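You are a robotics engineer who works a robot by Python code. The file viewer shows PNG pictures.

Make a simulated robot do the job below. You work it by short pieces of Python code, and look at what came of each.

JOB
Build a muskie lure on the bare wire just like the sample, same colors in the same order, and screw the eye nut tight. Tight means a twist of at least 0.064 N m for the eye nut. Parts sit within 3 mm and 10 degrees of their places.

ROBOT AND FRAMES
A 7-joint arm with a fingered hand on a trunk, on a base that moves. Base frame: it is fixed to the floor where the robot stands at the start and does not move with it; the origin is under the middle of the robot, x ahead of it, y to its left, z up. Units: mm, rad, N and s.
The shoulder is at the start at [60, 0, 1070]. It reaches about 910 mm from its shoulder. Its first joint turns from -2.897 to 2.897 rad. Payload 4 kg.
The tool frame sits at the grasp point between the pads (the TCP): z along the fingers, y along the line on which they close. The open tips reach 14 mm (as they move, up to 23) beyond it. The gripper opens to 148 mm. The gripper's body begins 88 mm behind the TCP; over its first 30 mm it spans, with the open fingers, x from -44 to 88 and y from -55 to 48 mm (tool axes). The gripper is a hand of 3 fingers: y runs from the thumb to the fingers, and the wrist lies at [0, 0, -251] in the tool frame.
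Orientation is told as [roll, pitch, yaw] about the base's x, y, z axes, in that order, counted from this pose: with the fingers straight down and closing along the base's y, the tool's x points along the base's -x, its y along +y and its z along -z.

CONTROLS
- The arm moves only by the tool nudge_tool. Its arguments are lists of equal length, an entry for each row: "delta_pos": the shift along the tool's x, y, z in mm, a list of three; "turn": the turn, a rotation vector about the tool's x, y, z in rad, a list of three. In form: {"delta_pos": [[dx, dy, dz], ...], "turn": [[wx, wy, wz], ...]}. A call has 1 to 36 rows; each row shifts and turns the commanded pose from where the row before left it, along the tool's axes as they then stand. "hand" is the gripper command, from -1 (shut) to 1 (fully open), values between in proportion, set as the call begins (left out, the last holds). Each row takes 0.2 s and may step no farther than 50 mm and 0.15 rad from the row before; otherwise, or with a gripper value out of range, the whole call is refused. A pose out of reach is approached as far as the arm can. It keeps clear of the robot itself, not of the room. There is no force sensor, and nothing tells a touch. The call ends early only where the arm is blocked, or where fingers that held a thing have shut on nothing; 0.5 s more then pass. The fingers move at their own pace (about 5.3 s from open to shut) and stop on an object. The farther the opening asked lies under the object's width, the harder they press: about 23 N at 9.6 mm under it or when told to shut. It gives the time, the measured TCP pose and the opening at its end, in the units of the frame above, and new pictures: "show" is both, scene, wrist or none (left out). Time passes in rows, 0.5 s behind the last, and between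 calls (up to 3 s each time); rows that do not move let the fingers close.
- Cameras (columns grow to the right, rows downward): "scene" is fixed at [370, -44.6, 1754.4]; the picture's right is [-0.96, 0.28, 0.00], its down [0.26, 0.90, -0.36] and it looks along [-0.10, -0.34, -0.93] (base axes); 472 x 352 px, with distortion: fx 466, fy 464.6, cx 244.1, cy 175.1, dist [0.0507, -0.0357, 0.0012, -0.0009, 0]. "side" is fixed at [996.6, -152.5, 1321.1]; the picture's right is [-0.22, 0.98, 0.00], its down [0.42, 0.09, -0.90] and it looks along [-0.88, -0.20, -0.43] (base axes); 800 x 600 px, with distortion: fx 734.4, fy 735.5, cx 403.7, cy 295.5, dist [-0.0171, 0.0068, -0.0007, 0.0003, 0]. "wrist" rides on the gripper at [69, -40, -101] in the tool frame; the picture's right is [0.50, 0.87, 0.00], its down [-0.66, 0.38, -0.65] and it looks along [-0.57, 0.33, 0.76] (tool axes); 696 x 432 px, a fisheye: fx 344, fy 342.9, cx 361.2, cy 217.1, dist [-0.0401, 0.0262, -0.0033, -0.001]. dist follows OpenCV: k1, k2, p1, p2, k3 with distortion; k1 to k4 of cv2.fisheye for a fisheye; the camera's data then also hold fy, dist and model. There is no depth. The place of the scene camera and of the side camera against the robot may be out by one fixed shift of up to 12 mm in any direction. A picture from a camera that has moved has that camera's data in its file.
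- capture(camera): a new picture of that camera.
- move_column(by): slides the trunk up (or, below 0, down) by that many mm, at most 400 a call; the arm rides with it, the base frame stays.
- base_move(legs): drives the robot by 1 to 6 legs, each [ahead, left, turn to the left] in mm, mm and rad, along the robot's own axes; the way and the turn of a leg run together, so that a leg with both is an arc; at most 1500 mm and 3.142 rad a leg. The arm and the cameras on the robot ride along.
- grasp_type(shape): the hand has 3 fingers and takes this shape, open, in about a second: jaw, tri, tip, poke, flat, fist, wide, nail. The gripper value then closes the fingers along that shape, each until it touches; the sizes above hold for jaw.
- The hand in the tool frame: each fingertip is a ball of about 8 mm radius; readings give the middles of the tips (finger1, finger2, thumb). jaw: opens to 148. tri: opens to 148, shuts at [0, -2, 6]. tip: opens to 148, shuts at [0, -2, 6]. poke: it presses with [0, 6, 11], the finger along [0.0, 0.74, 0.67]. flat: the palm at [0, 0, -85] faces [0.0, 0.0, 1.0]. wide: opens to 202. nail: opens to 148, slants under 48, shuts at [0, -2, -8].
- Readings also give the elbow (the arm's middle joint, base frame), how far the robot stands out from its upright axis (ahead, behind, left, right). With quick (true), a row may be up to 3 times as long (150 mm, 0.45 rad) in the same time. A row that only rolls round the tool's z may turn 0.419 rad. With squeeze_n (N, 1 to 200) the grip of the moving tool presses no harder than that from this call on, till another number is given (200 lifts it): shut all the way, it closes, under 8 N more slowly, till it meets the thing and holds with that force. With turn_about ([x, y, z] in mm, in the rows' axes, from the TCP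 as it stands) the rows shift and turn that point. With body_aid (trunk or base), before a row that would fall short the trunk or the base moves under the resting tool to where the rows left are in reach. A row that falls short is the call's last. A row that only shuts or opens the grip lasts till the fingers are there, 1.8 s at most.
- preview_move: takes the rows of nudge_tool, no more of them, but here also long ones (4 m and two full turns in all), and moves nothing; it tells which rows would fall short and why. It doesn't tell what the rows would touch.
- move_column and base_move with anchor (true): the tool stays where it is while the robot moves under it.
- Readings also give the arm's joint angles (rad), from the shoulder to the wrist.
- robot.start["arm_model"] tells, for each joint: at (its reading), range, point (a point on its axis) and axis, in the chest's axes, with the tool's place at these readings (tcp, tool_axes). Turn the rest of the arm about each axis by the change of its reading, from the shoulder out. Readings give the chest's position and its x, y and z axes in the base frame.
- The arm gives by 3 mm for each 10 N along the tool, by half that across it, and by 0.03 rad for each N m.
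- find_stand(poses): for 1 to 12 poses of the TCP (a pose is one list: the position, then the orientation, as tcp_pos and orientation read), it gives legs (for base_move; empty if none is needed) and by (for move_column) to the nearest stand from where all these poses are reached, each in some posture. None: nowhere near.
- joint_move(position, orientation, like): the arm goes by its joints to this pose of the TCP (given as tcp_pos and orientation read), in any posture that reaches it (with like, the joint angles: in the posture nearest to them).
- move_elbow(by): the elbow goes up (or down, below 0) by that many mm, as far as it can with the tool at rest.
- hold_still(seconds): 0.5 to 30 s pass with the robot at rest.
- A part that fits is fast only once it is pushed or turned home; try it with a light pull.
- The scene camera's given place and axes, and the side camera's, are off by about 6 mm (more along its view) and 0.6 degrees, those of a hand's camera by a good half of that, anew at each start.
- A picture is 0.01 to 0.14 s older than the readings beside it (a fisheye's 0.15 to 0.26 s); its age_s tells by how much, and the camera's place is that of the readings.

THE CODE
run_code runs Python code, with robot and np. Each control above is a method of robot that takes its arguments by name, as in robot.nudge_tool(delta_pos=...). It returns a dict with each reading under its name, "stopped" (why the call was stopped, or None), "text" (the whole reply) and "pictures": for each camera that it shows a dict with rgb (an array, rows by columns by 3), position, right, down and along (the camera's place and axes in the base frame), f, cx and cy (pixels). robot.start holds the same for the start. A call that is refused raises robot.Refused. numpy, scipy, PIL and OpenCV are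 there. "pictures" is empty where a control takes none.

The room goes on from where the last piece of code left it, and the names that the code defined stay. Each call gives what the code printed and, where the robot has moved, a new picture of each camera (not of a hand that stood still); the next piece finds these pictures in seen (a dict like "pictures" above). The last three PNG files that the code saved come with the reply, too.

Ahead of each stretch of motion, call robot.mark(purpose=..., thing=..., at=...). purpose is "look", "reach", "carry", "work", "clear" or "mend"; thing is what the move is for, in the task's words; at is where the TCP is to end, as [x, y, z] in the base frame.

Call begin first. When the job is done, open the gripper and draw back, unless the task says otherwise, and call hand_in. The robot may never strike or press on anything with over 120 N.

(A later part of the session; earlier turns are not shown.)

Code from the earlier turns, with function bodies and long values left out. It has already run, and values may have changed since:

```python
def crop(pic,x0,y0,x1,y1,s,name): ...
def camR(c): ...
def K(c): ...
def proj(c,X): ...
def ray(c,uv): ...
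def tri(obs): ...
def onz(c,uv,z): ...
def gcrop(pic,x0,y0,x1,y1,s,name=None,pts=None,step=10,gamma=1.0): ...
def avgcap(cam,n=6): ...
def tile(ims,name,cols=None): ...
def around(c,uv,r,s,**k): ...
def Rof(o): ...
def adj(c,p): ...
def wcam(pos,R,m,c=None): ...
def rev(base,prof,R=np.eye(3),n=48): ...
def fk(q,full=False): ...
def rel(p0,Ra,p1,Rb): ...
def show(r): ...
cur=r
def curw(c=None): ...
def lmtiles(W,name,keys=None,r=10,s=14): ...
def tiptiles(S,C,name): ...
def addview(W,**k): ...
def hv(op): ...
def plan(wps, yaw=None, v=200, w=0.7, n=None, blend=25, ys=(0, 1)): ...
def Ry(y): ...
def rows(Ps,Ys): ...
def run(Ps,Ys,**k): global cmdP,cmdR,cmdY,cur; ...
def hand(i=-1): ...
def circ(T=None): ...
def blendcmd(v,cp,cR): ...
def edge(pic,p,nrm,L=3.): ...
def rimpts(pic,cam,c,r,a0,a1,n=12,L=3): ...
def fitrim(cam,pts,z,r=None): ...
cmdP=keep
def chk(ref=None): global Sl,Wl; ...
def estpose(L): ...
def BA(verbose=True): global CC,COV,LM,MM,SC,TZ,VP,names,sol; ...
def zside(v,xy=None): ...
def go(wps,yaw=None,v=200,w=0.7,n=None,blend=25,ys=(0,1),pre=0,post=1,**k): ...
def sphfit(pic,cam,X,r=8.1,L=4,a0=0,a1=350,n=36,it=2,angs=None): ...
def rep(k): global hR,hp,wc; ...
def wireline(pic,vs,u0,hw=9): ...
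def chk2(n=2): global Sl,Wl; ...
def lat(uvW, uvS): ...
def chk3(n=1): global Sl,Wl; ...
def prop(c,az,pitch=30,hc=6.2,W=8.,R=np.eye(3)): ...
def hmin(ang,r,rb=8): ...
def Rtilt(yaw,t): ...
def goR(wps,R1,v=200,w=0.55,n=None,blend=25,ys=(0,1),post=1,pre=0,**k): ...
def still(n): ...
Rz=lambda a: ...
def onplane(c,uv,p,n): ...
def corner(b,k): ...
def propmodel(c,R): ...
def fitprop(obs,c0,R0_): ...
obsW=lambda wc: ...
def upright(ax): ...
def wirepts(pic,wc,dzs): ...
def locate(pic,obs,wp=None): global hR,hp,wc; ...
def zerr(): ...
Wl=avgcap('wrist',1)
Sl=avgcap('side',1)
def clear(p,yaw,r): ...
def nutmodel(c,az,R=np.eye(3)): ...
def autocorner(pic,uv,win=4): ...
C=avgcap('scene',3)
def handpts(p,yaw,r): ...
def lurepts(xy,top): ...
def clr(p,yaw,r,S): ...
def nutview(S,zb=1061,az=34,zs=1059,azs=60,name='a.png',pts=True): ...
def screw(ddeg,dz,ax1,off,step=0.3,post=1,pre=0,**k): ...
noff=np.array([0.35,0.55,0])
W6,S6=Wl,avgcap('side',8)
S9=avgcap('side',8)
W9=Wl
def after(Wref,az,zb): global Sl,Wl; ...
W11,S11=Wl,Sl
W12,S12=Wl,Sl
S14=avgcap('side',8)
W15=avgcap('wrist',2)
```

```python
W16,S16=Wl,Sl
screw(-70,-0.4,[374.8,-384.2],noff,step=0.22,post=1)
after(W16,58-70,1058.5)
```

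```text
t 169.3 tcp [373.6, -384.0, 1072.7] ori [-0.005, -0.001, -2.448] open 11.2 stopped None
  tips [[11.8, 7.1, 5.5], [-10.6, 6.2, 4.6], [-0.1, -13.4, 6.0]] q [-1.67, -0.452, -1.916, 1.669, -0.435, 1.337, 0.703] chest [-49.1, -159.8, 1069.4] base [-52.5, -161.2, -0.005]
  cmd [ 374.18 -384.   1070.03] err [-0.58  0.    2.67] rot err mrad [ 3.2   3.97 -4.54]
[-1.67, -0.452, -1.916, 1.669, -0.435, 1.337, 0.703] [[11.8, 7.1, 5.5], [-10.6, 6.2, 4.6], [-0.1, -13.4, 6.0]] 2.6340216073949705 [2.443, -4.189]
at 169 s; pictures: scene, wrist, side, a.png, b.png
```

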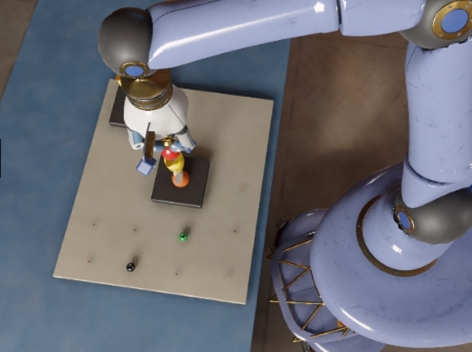

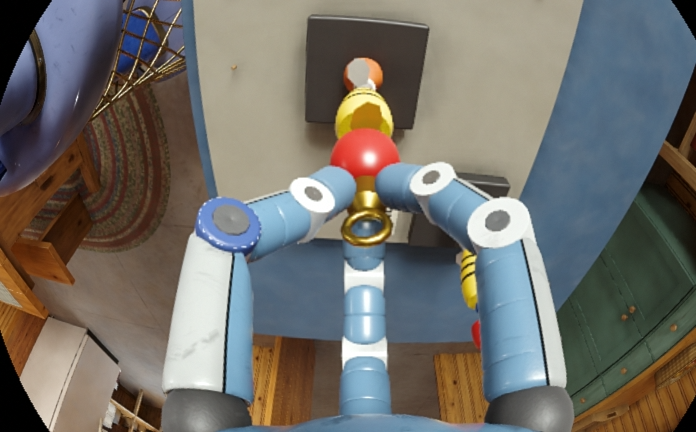

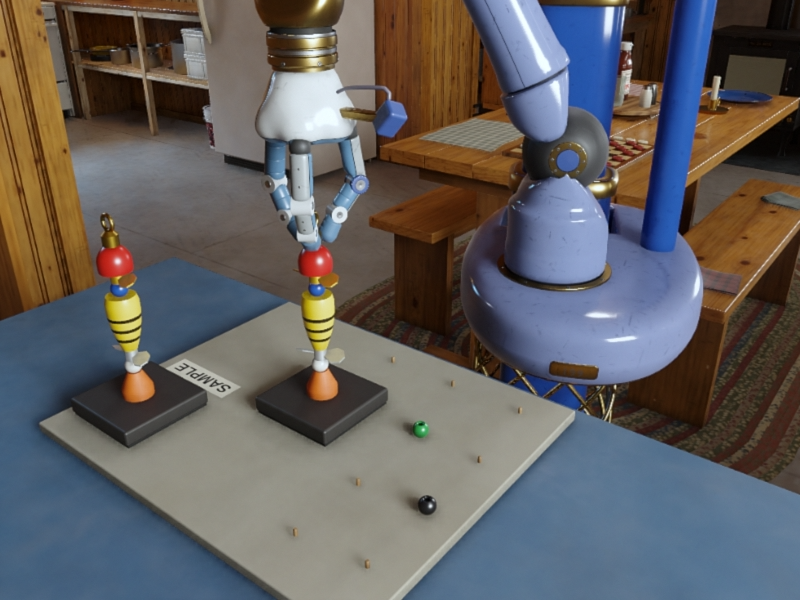

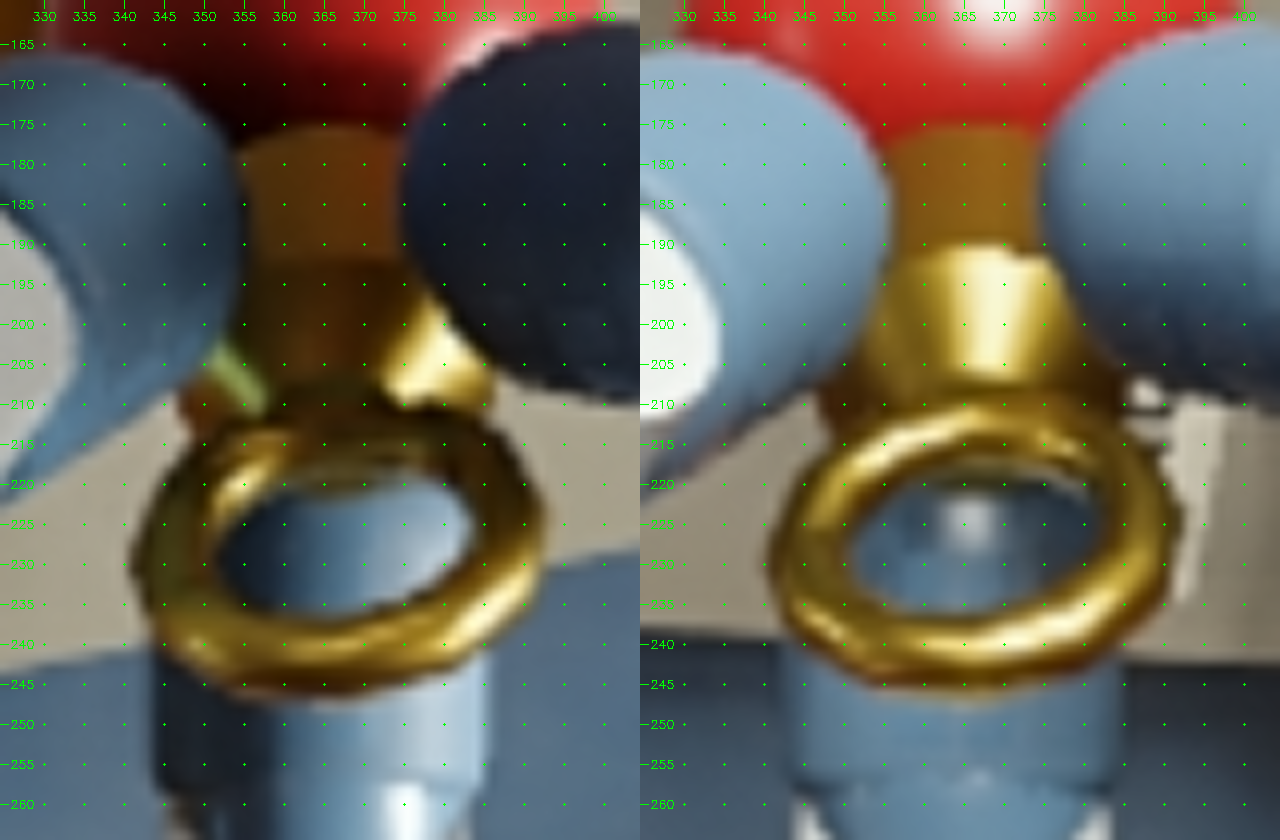

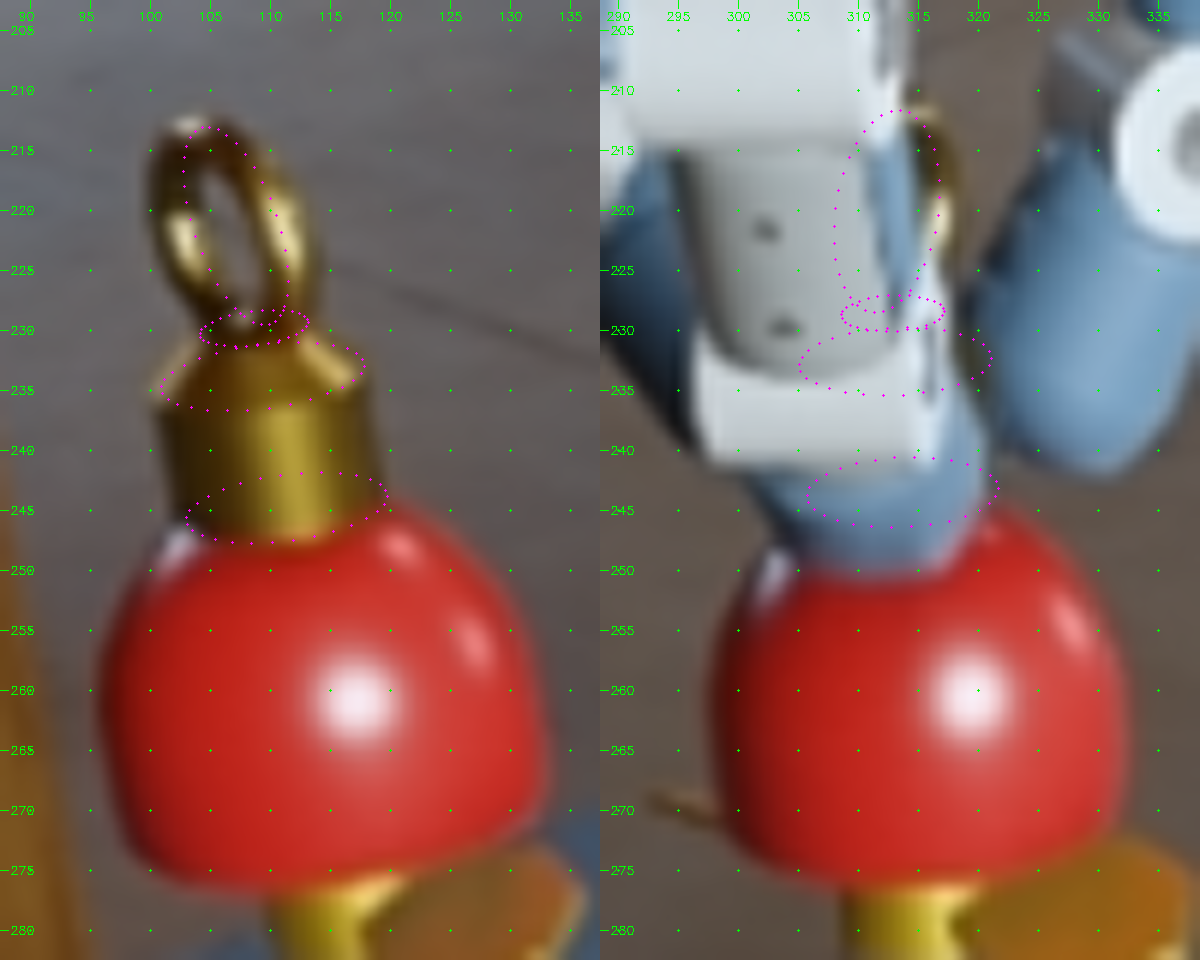

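```python
W17,S17=Wl,Sl
screw(-130,-0.4,[374.7,-384.4],noff,step=0.25,post=1)
after(W17,-12-130,1058.2)
```

```text
t 171.9 tcp [375.1, -383.7, 1072.1] ori [-0.001, -0.006, 1.567] open 12.1 stopped None
  tips [[11.8, 7.1, 5.5], [-10.6, 6.2, 4.6], [-0.6, -11.8, 5.4]] q [-1.878, -0.318, -2.257, 1.667, -0.25, 1.281, 2.813] chest [-49.0, -159.5, 1068.9] base [-52.5, -161.2, -0.005]
  cmd [ 375.25 -384.05 1069.63] err [-0.15  0.35  2.47] rot err mrad [ 6.   -1.01 -3.8 ]
[-1.878, -0.318, -2.257, 1.667, -0.25, 1.281, 2.813] [[11.8, 7.1, 5.5], [-10.6, 6.2, 4.6], [-0.6, -11.8, 5.4]] 2.2764203685435405 [0.175, -6.283]
at 172 s; pictures: scene, wrist, side, a.png, b.png
```

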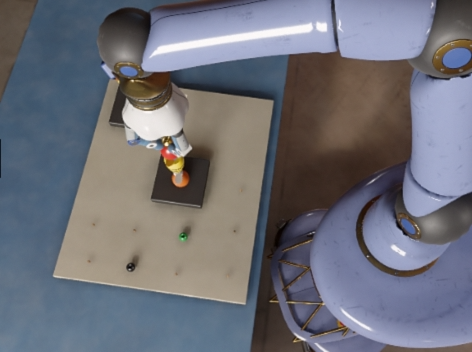

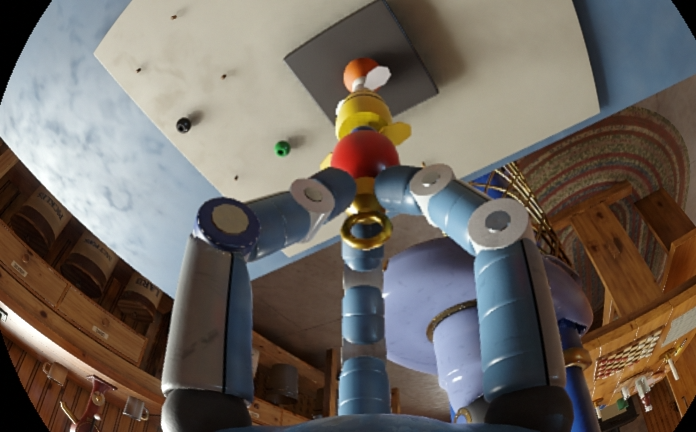

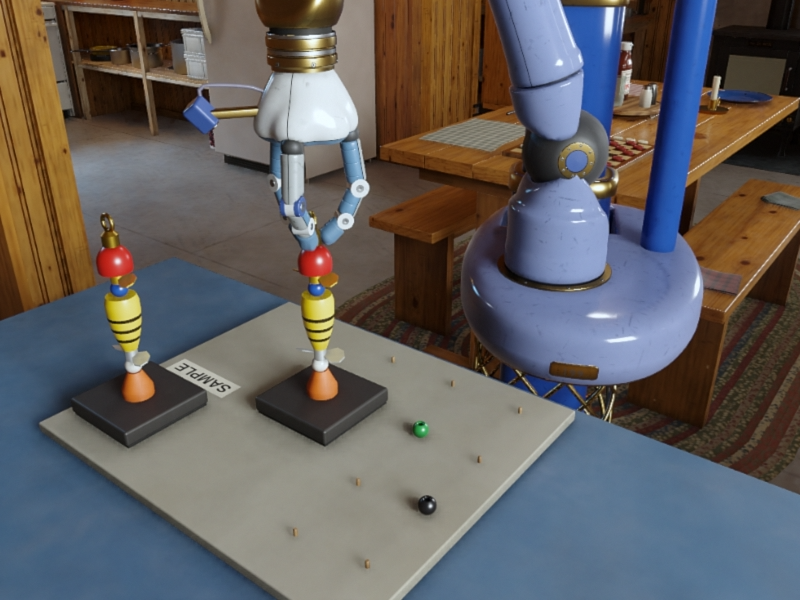

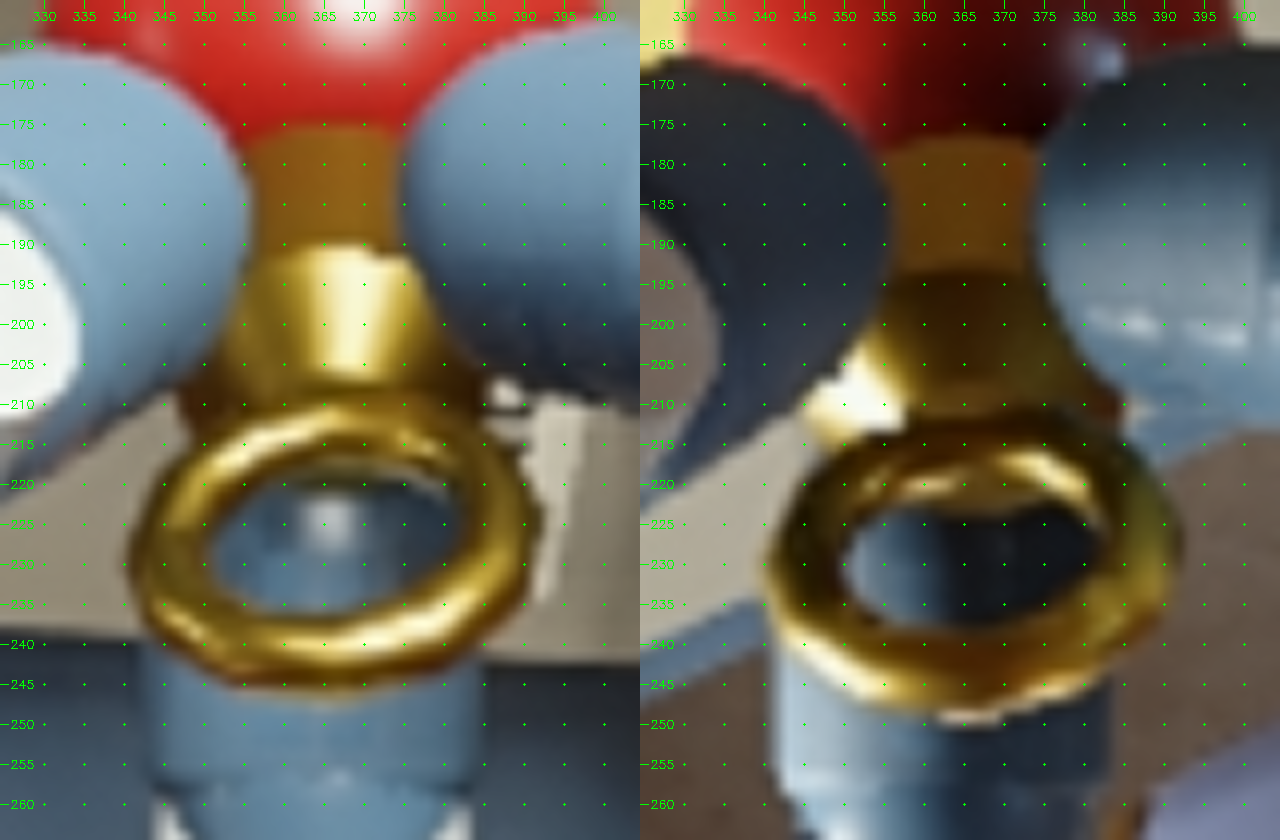

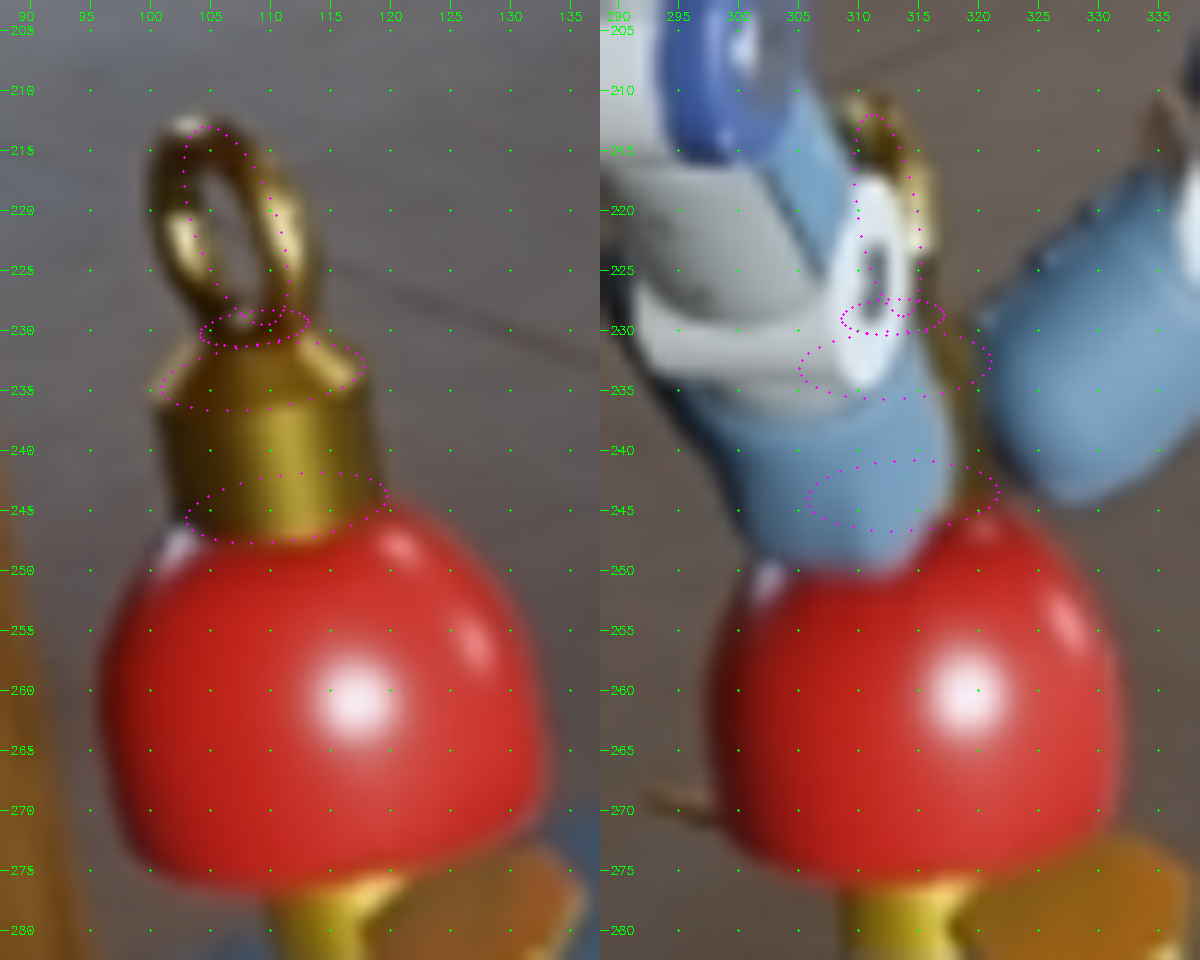

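```python
W18,S18=Wl,Sl
screw(320,-0.8,[374.2,-384.8],noff,step=0.38,pre=2,post=1,hand=hv(28))
S19=avgcap('side',8); W19=avgcap('wrist',2)
nutview(S19,zb=1058.3,az=38,zs=1058.7,name='b.png')
tile([gcrop(s,297,205,329,255,11,step=5) for s in (S6,S9,S14,S19)],'c.png')
tile([gcrop(w,325,160,405,265,8,step=5) for w in (W9,W19)],'a.png')
```

```text
t 176.9 tcp [373.9, -384.8, 1071.0] ori [0.001, 0.0, 0.874] open 27.7 stopped None
  tips [[18.1, 10.8, 6.1], [-19.1, 11.2, 5.6], [0.7, -21.9, 6.5]] q [-1.637, -1.058, -1.295, 1.67, -1.023, 1.759, -2.152] chest [-49.2, -159.9, 1069.1] base [-52.5, -161.2, -0.005]
  cmd [ 374.85 -384.89 1068.83] err [-0.95  0.09  2.17] rot err mrad [0.64 0.77 1.34]
at 177 s; pictures: scene, wrist, side, b.png, c.png, a.png
```

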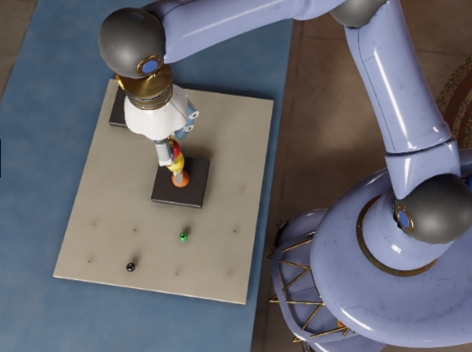

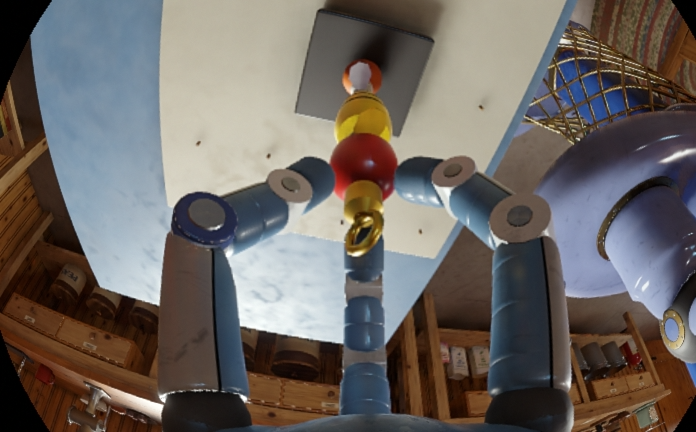

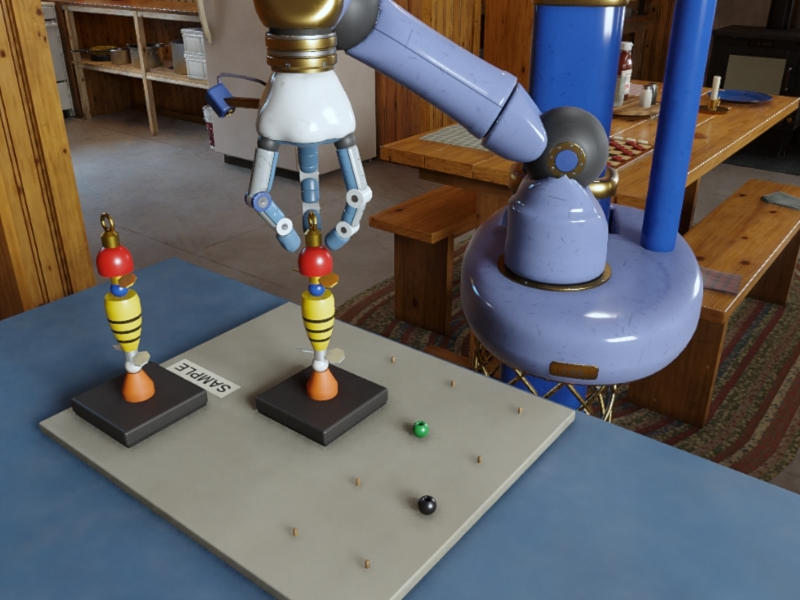

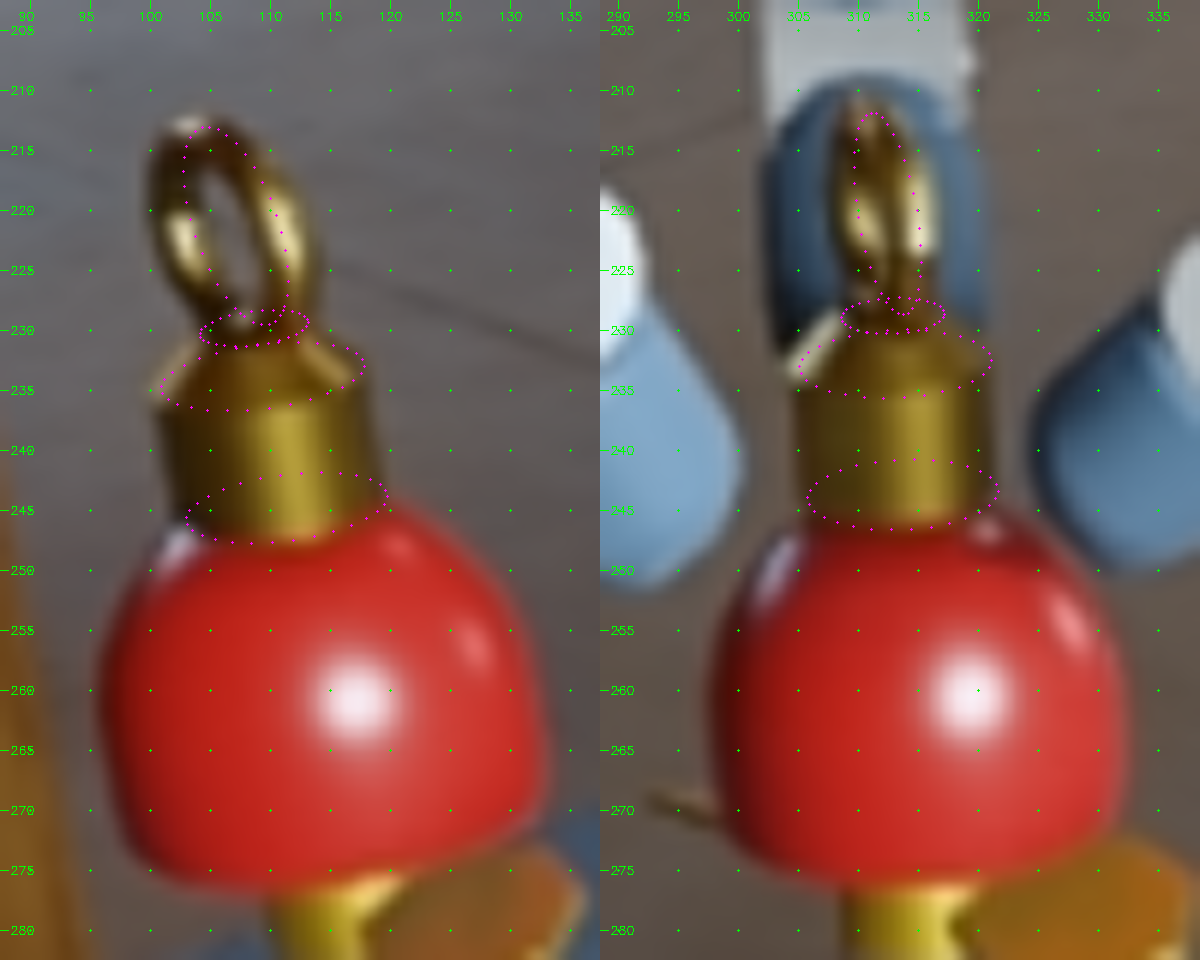

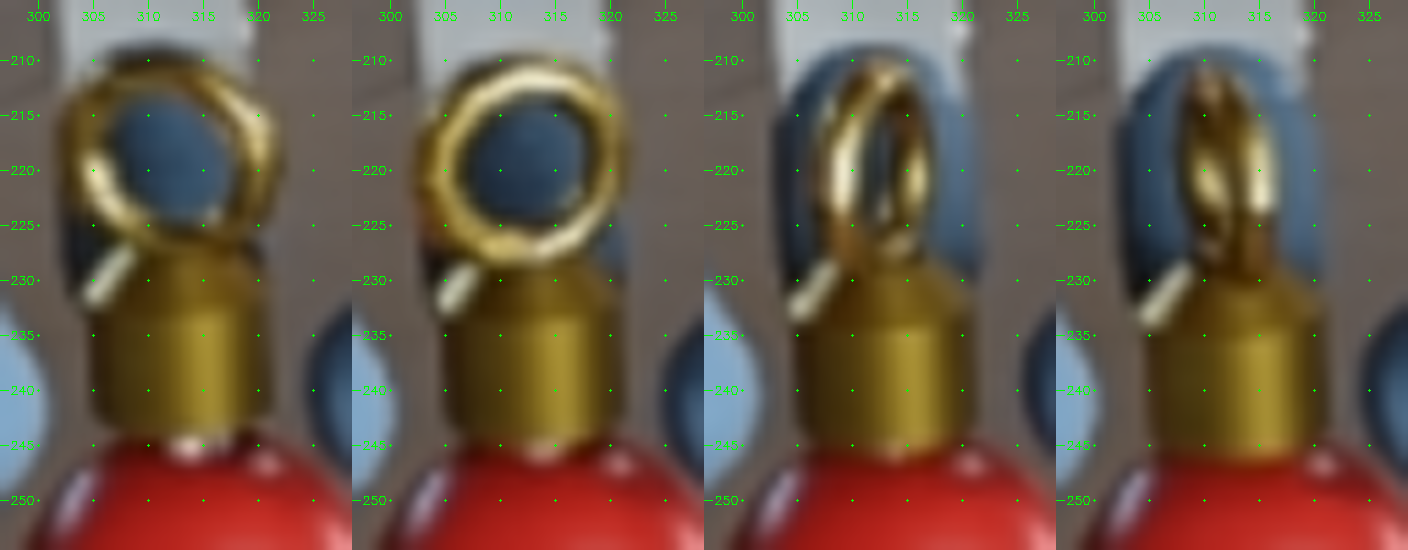

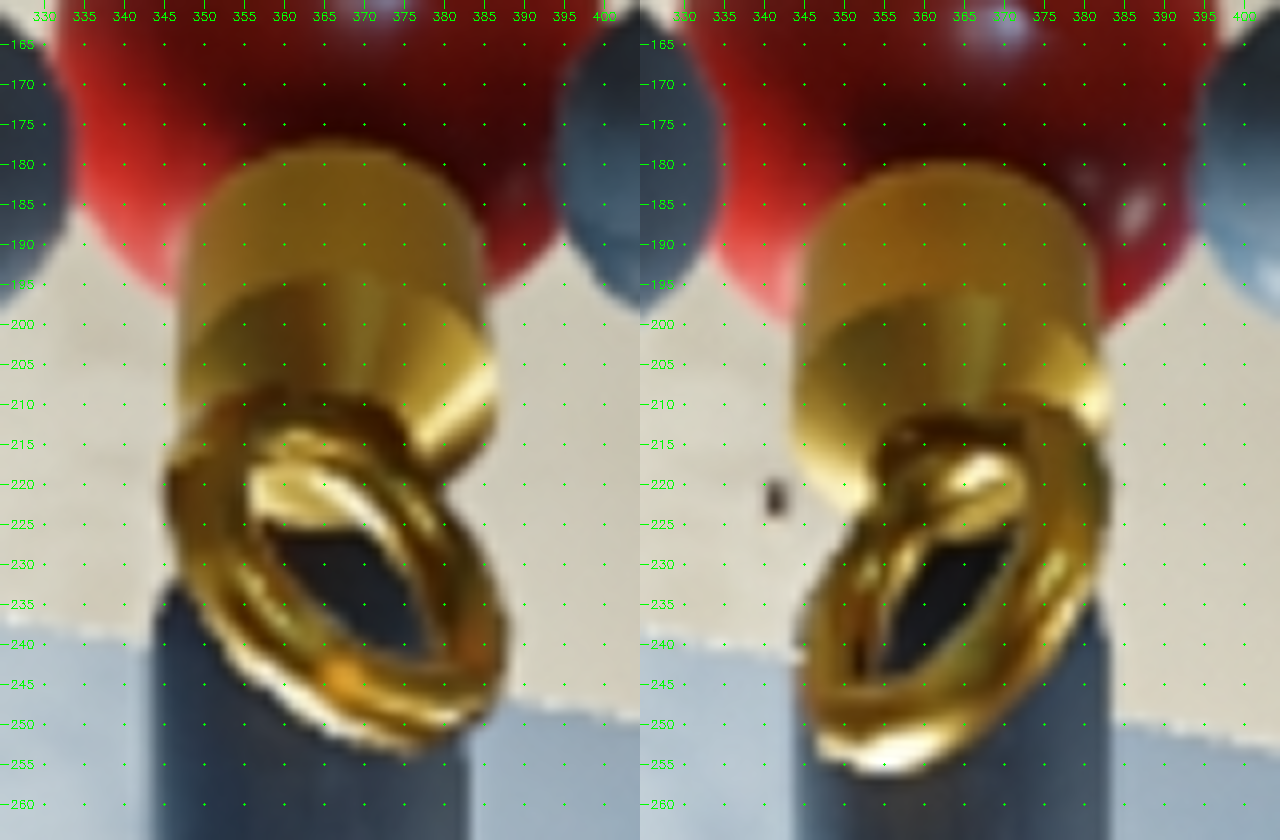

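```python
from scipy.ndimage import map_coordinates
from scipy.optimize import least_squares
def reg(A,B,x0,y0,x1,y1):
    yy,xx=np.mgrid[y0:y1,x0:x1].astype(float)
    a=np.stack([A['rgb'][y0:y1,x0:x1,c] for c in range(3)]).astype(float)
    def f(p): return (np.stack([map_coordinates(B['rgb'][:,:,c].astype(float)[y0-8:y1+8,x0-8:x1+8],[yy-y0+8+p[1],xx-x0+8+p[0]],order=3) for c in range(3)])*p[2]-a).ravel()
    r=least_squares(f,[0.01,0.4,1],diff_step=1e-2); return r.x.round(2)
L=[S6,S9,S14,S19]
for a,b in zip(L,L[1:]): print('shoulder',reg(a,b,310,230,319,238),'head',reg(a,b,300,255,335,278))
for s in L:
    g=s['rgb'][240:251,316:319,1].mean(1); print(g.round(0))
for s in L:
    g=s['rgb'][229:238,314:317,1].mean(1); print(g.round(0))
```

```text
shoulder [0.07 0.61 1.01] head [0.03 0.02 1.  ]
shoulder [0.   0.71 0.98] head [-0.01 -0.01  1.  ]
shoulder [-0.03  0.98  0.98] head [-0.07 -0.    1.  ]
[112. 112. 111. 110.  97.  72.  36.  23.  28.  30.  35.]
[114. 114. 113. 114. 105.  62.  31.  26.  29.  30.  34.]
[116. 116. 117. 117. 114.  90.  44.  27.  28.  30.  34.]
[115. 116. 118. 118. 117. 109.  72.  36.  30.  31.  34.]
[ 87.  90.  90.  93. 112. 133. 136. 135. 133.]
[ 81.  85.  89.  89.  95. 124. 136. 136. 134.]
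[ 78.  88.  91.  92.  93. 102. 135. 137. 135.]
[ 62.  60.  78.  92.  94.  97. 116. 137. 138.]
at 177 s; pictures: none, as the robot has not moved
```

```python
go([cmdP+[0.7,0.3,0]],n=1,post=1,hand=-1,squeeze_n=10)
if cur['opening']>15: run(*still(1),hand=-1)
W20=avgcap('wrist',2); print(circ())
screw(-120,-0.1,[374.9,-384.3],noff,step=0.25,post=1)
after(W20,35-120,1058.1)
```

```text
t 178.3 tcp [374.0, -384.7, 1070.8] ori [-0.001, -0.001, 0.87] open 11.3 stopped None
  tips [[11.0, 6.0, 5.9], [-12.0, 6.5, 6.4], [-0.1, -11.2, 4.9]] q [-1.639, -1.058, -1.297, 1.672, -1.023, 1.758, -2.149] chest [-49.1, -159.8, 1069.1] base [-52.5, -161.2, -0.005]
  cmd [ 375.55 -384.59 1068.83] err [-1.55 -0.11  1.97] rot err mrad [ 0.12 -1.41 -2.67]
(array([-0.61,  1.31]), np.float64(12.519429303034627))
t 181.0 tcp [374.6, -383.9, 1071.6] ori [0.0, -0.002, -1.224] open 10.1 stopped None
  tips [[10.8, 6.8, 5.7], [-12.4, 5.4, 6.1], [-0.4, -12.2, 6.5]] q [-1.583, -0.658, -1.644, 1.677, -0.663, 1.442, -0.328] chest [-50.1, -159.0, 1069.3] base [-52.5, -161.2, -0.005]
  cmd [ 374.5  -384.82 1068.73] err [0.1  0.92 2.87] rot err mrad [-1.88 -0.68 -2.27]
[-1.583, -0.658, -1.644, 1.677, -0.663, 1.442, -0.328] [[10.8, 6.8, 5.7], [-12.4, 5.4, 6.1], [-0.4, -12.2, 6.5]] 2.462375231310716 [3.665, -2.967]
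at 181 s; pictures: scene, wrist, side, a.png, b.png
```

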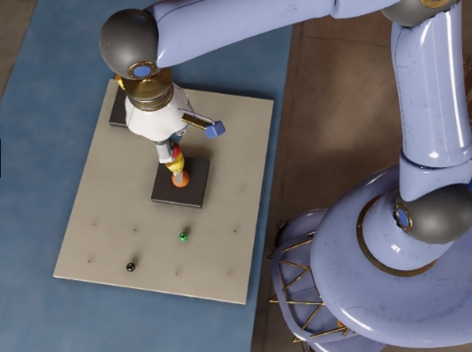

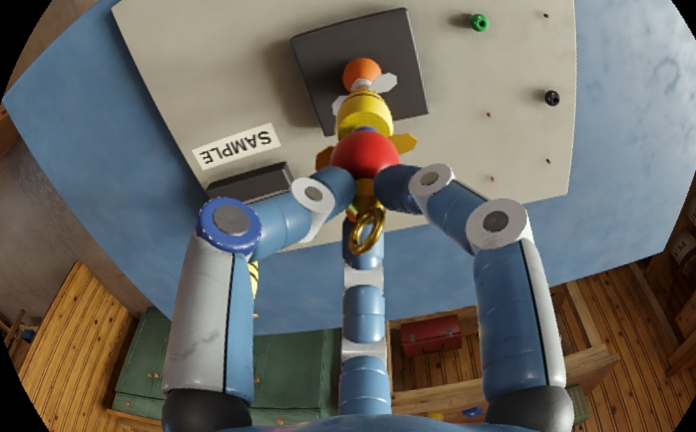

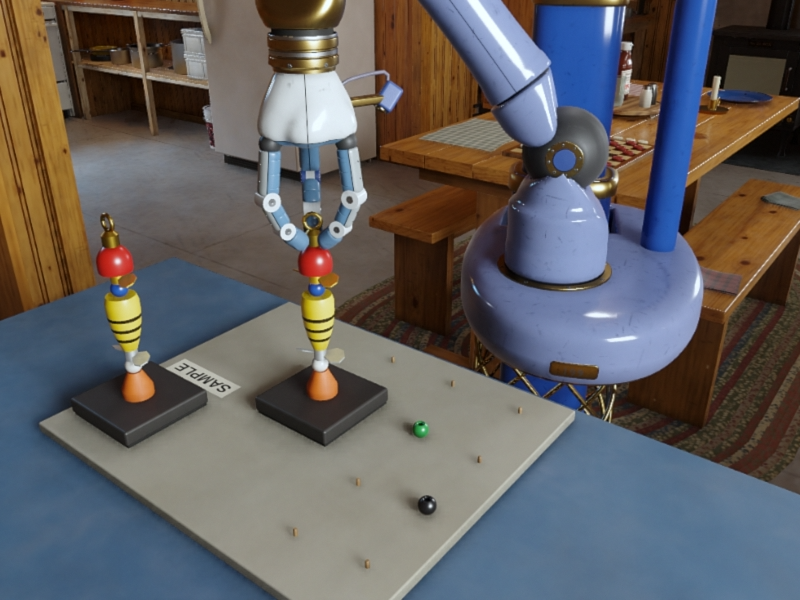

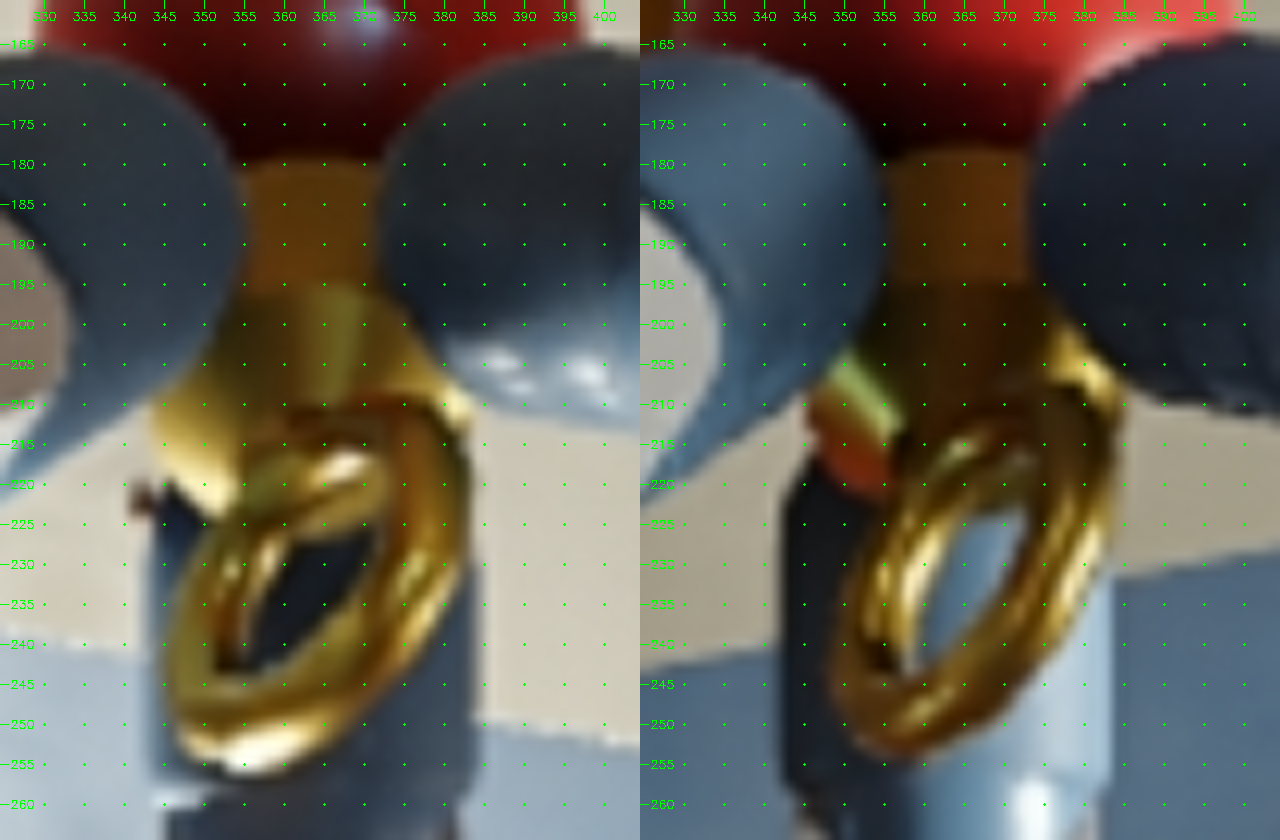

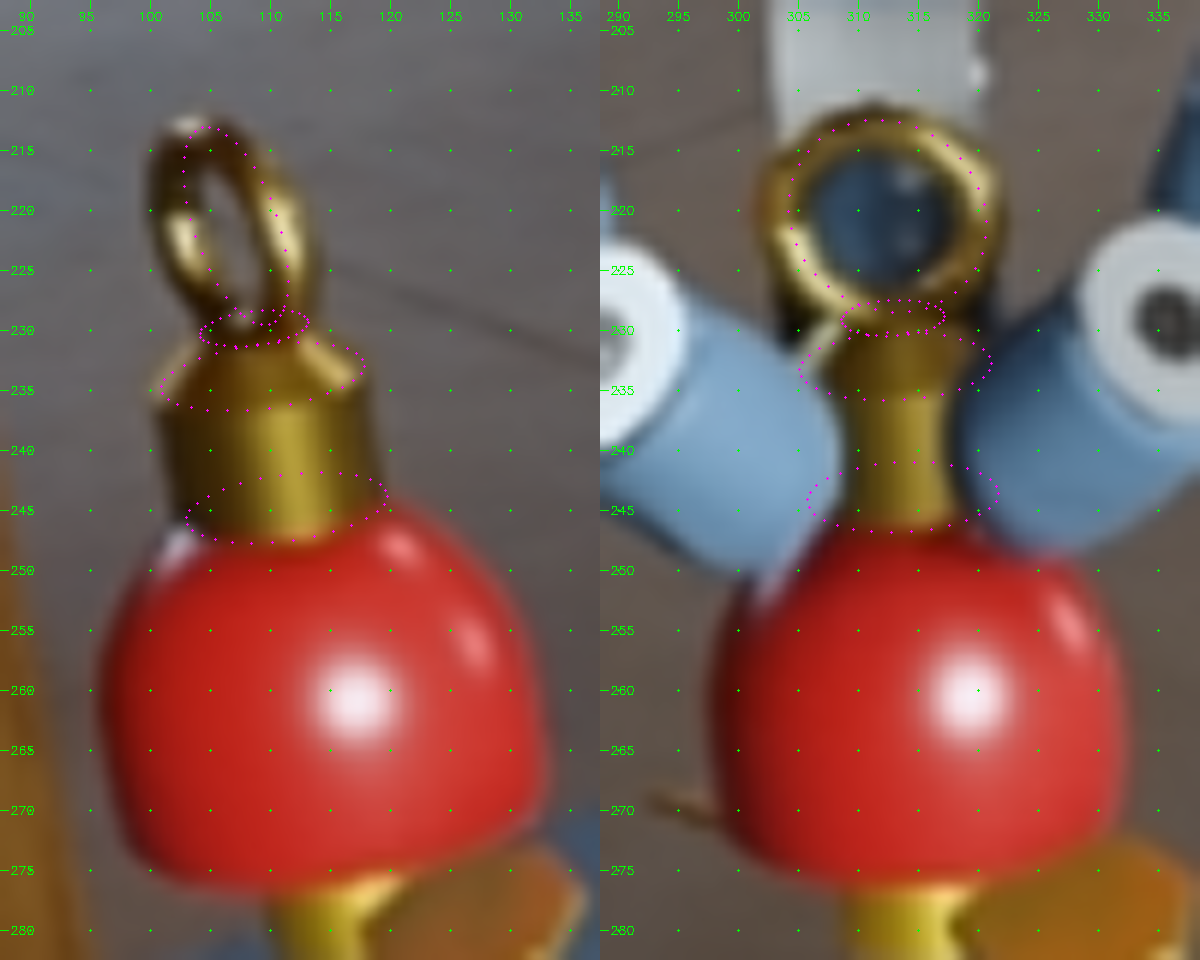

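```python
W21,S21=Wl,Sl
screw(-120,-0.2,[374.7,-384.6],noff,step=0.22,post=1)
after(W21,100-120,1057.9)
```

```text
t 183.9 tcp [376.1, -385.5, 1071.8] ori [-0.003, 0.002, 2.964] open 9.9 stopped None
  tips [[6.8, 5.1, 3.0], [-9.9, 10.7, 5.6], [0.5, -13.7, 5.8]] q [-1.766, -0.368, -2.094, 1.67, -0.328, 1.293, 1.482] chest [-49.3, -161.5, 1070.4] base [-52.5, -161.3, -0.005]
  cmd [ 374.45 -384.   1068.53] err [ 1.65 -1.5   3.27] rot err mrad [ 2.6  -2.49 -3.06]
[-1.766, -0.368, -2.094, 1.67, -0.328, 1.293, 1.482] [[6.8, 5.1, 3.0], [-9.9, 10.7, 5.6], [0.5, -13.7, 5.8]] 3.9628876597003 [1.571, -5.061]
at 184 s; pictures: scene, wrist, side, a.png, b.png
```

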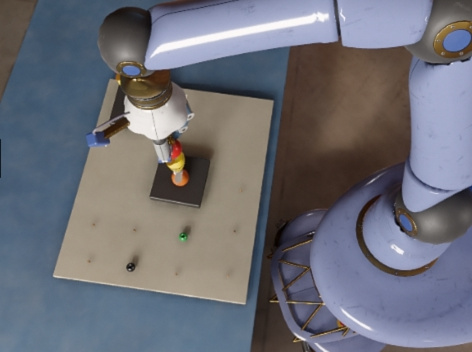

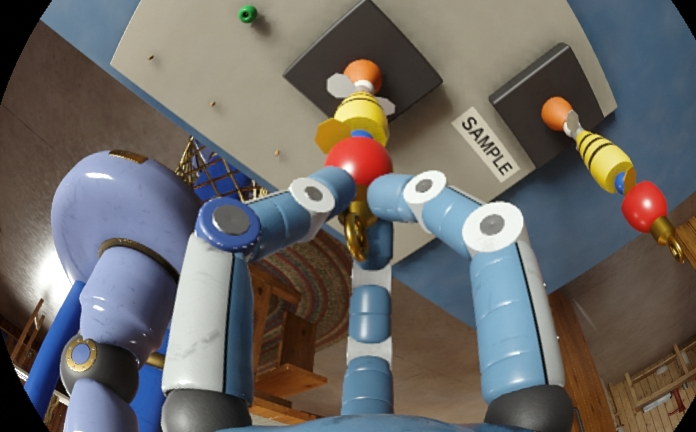

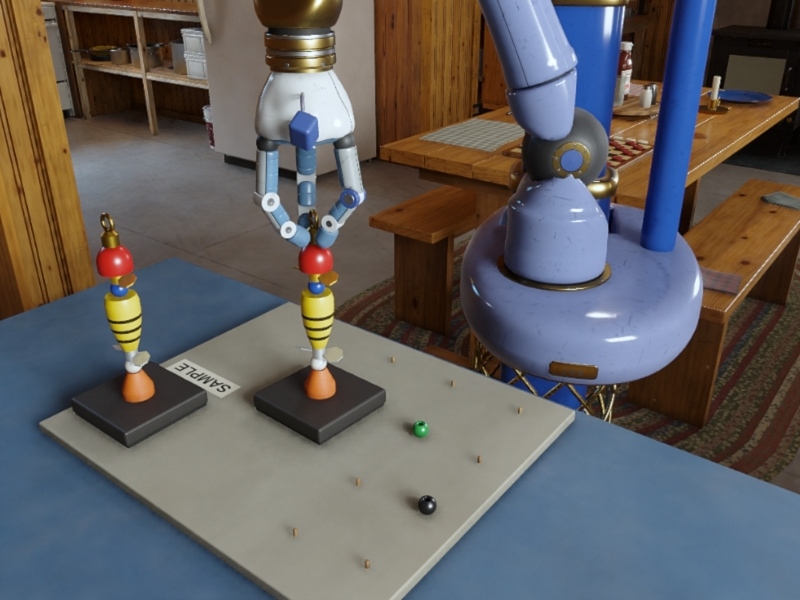

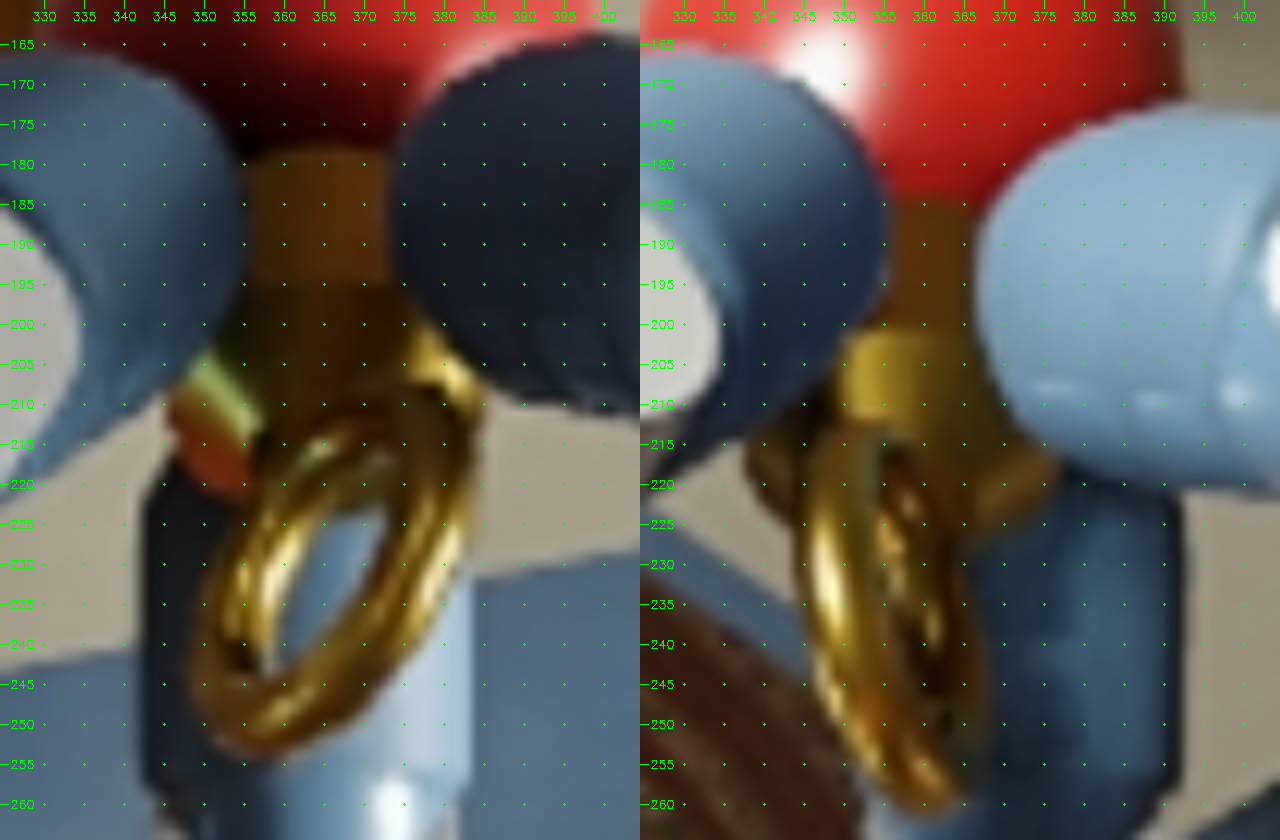

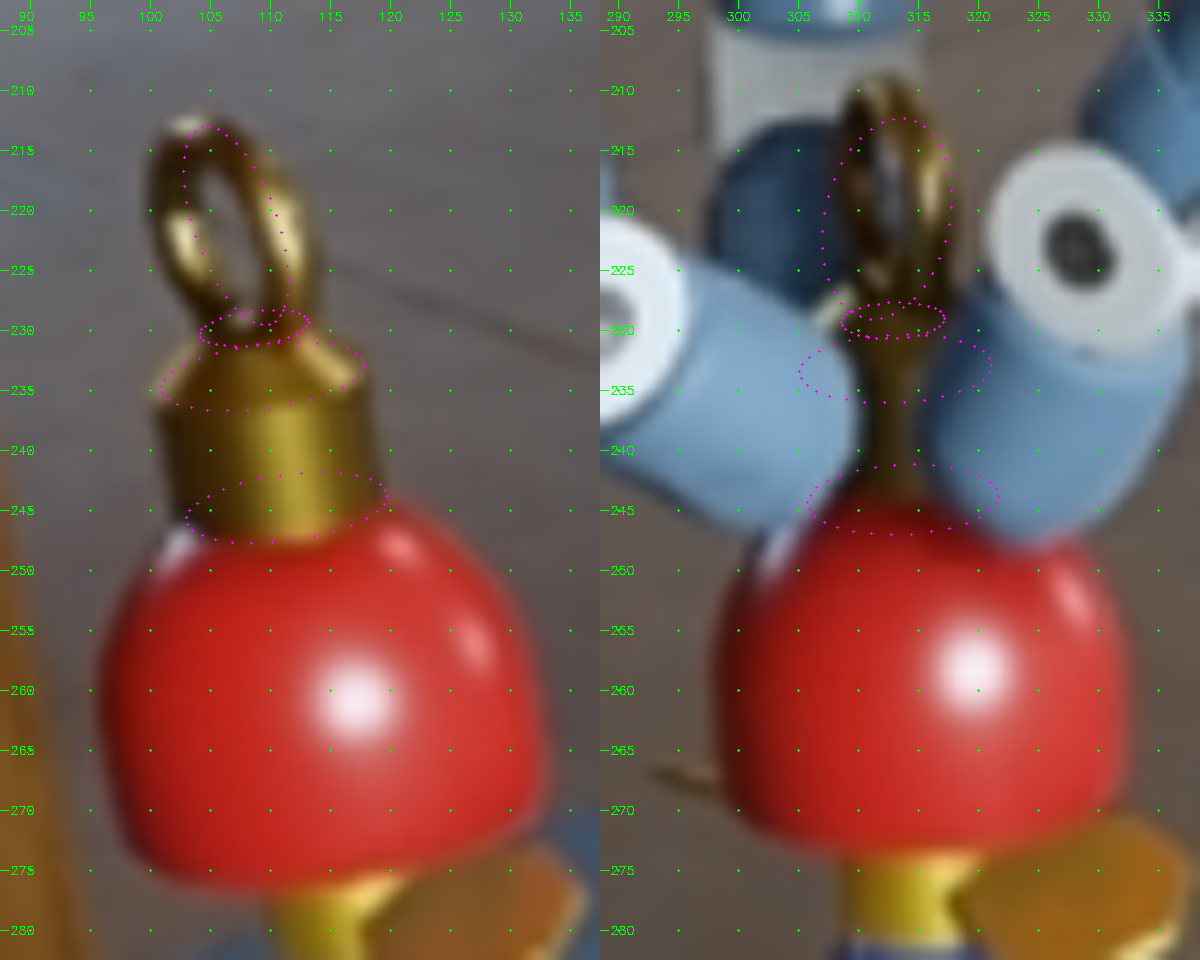

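```python
W22,S22=Wl,avgcap('side',8); C22=avgcap('scene',6)
tile([gcrop(s,245,200,395,455,4.5,step=20) for s in (S21,S22)],'a.png')
tile([gcrop(s,245,345,395,455,7,step=10) for s in (S21,S22)],'b.png',cols=1)
tile([gcrop(s,140,130,220,215,8,step=10) for s in (C,C22)],'c.png')
print(cur['text'])
```

```text
clock: 183.9
tcp_pos: [376.1, -385.5, 1071.8]
orientation: [-0.003, 0.002, 2.964]
opening: 9.9
shape: jaw
fingertips: [[6.8, 5.1, 3.0], [-9.9, 10.7, 5.6], [0.5, -13.7, 5.8]]
joint angles: [-1.766, -0.368, -2.094, 1.67, -0.328, 1.293, 1.482]
elbow: [66.7, -289.9, 1380.3]
joints allow a turn about the tool's z of: [1.571, -5.061]
trunk travel left (down, up): [-505.0, 85.0]
robot x, y, heading: [-52.5, -161.3, -0.005]
stands out: [526.0, 334.0, 310.0, 293.0]
chest position: [-49.3, -161.5, 1070.4]
chest axes: [[1.0, -0.0013, -0.0003], [0.0013, 1.0, 0.0003], [0.0003, -0.0003, 1.0]]
at 184 s; pictures: a.png, b.png, c.png
```

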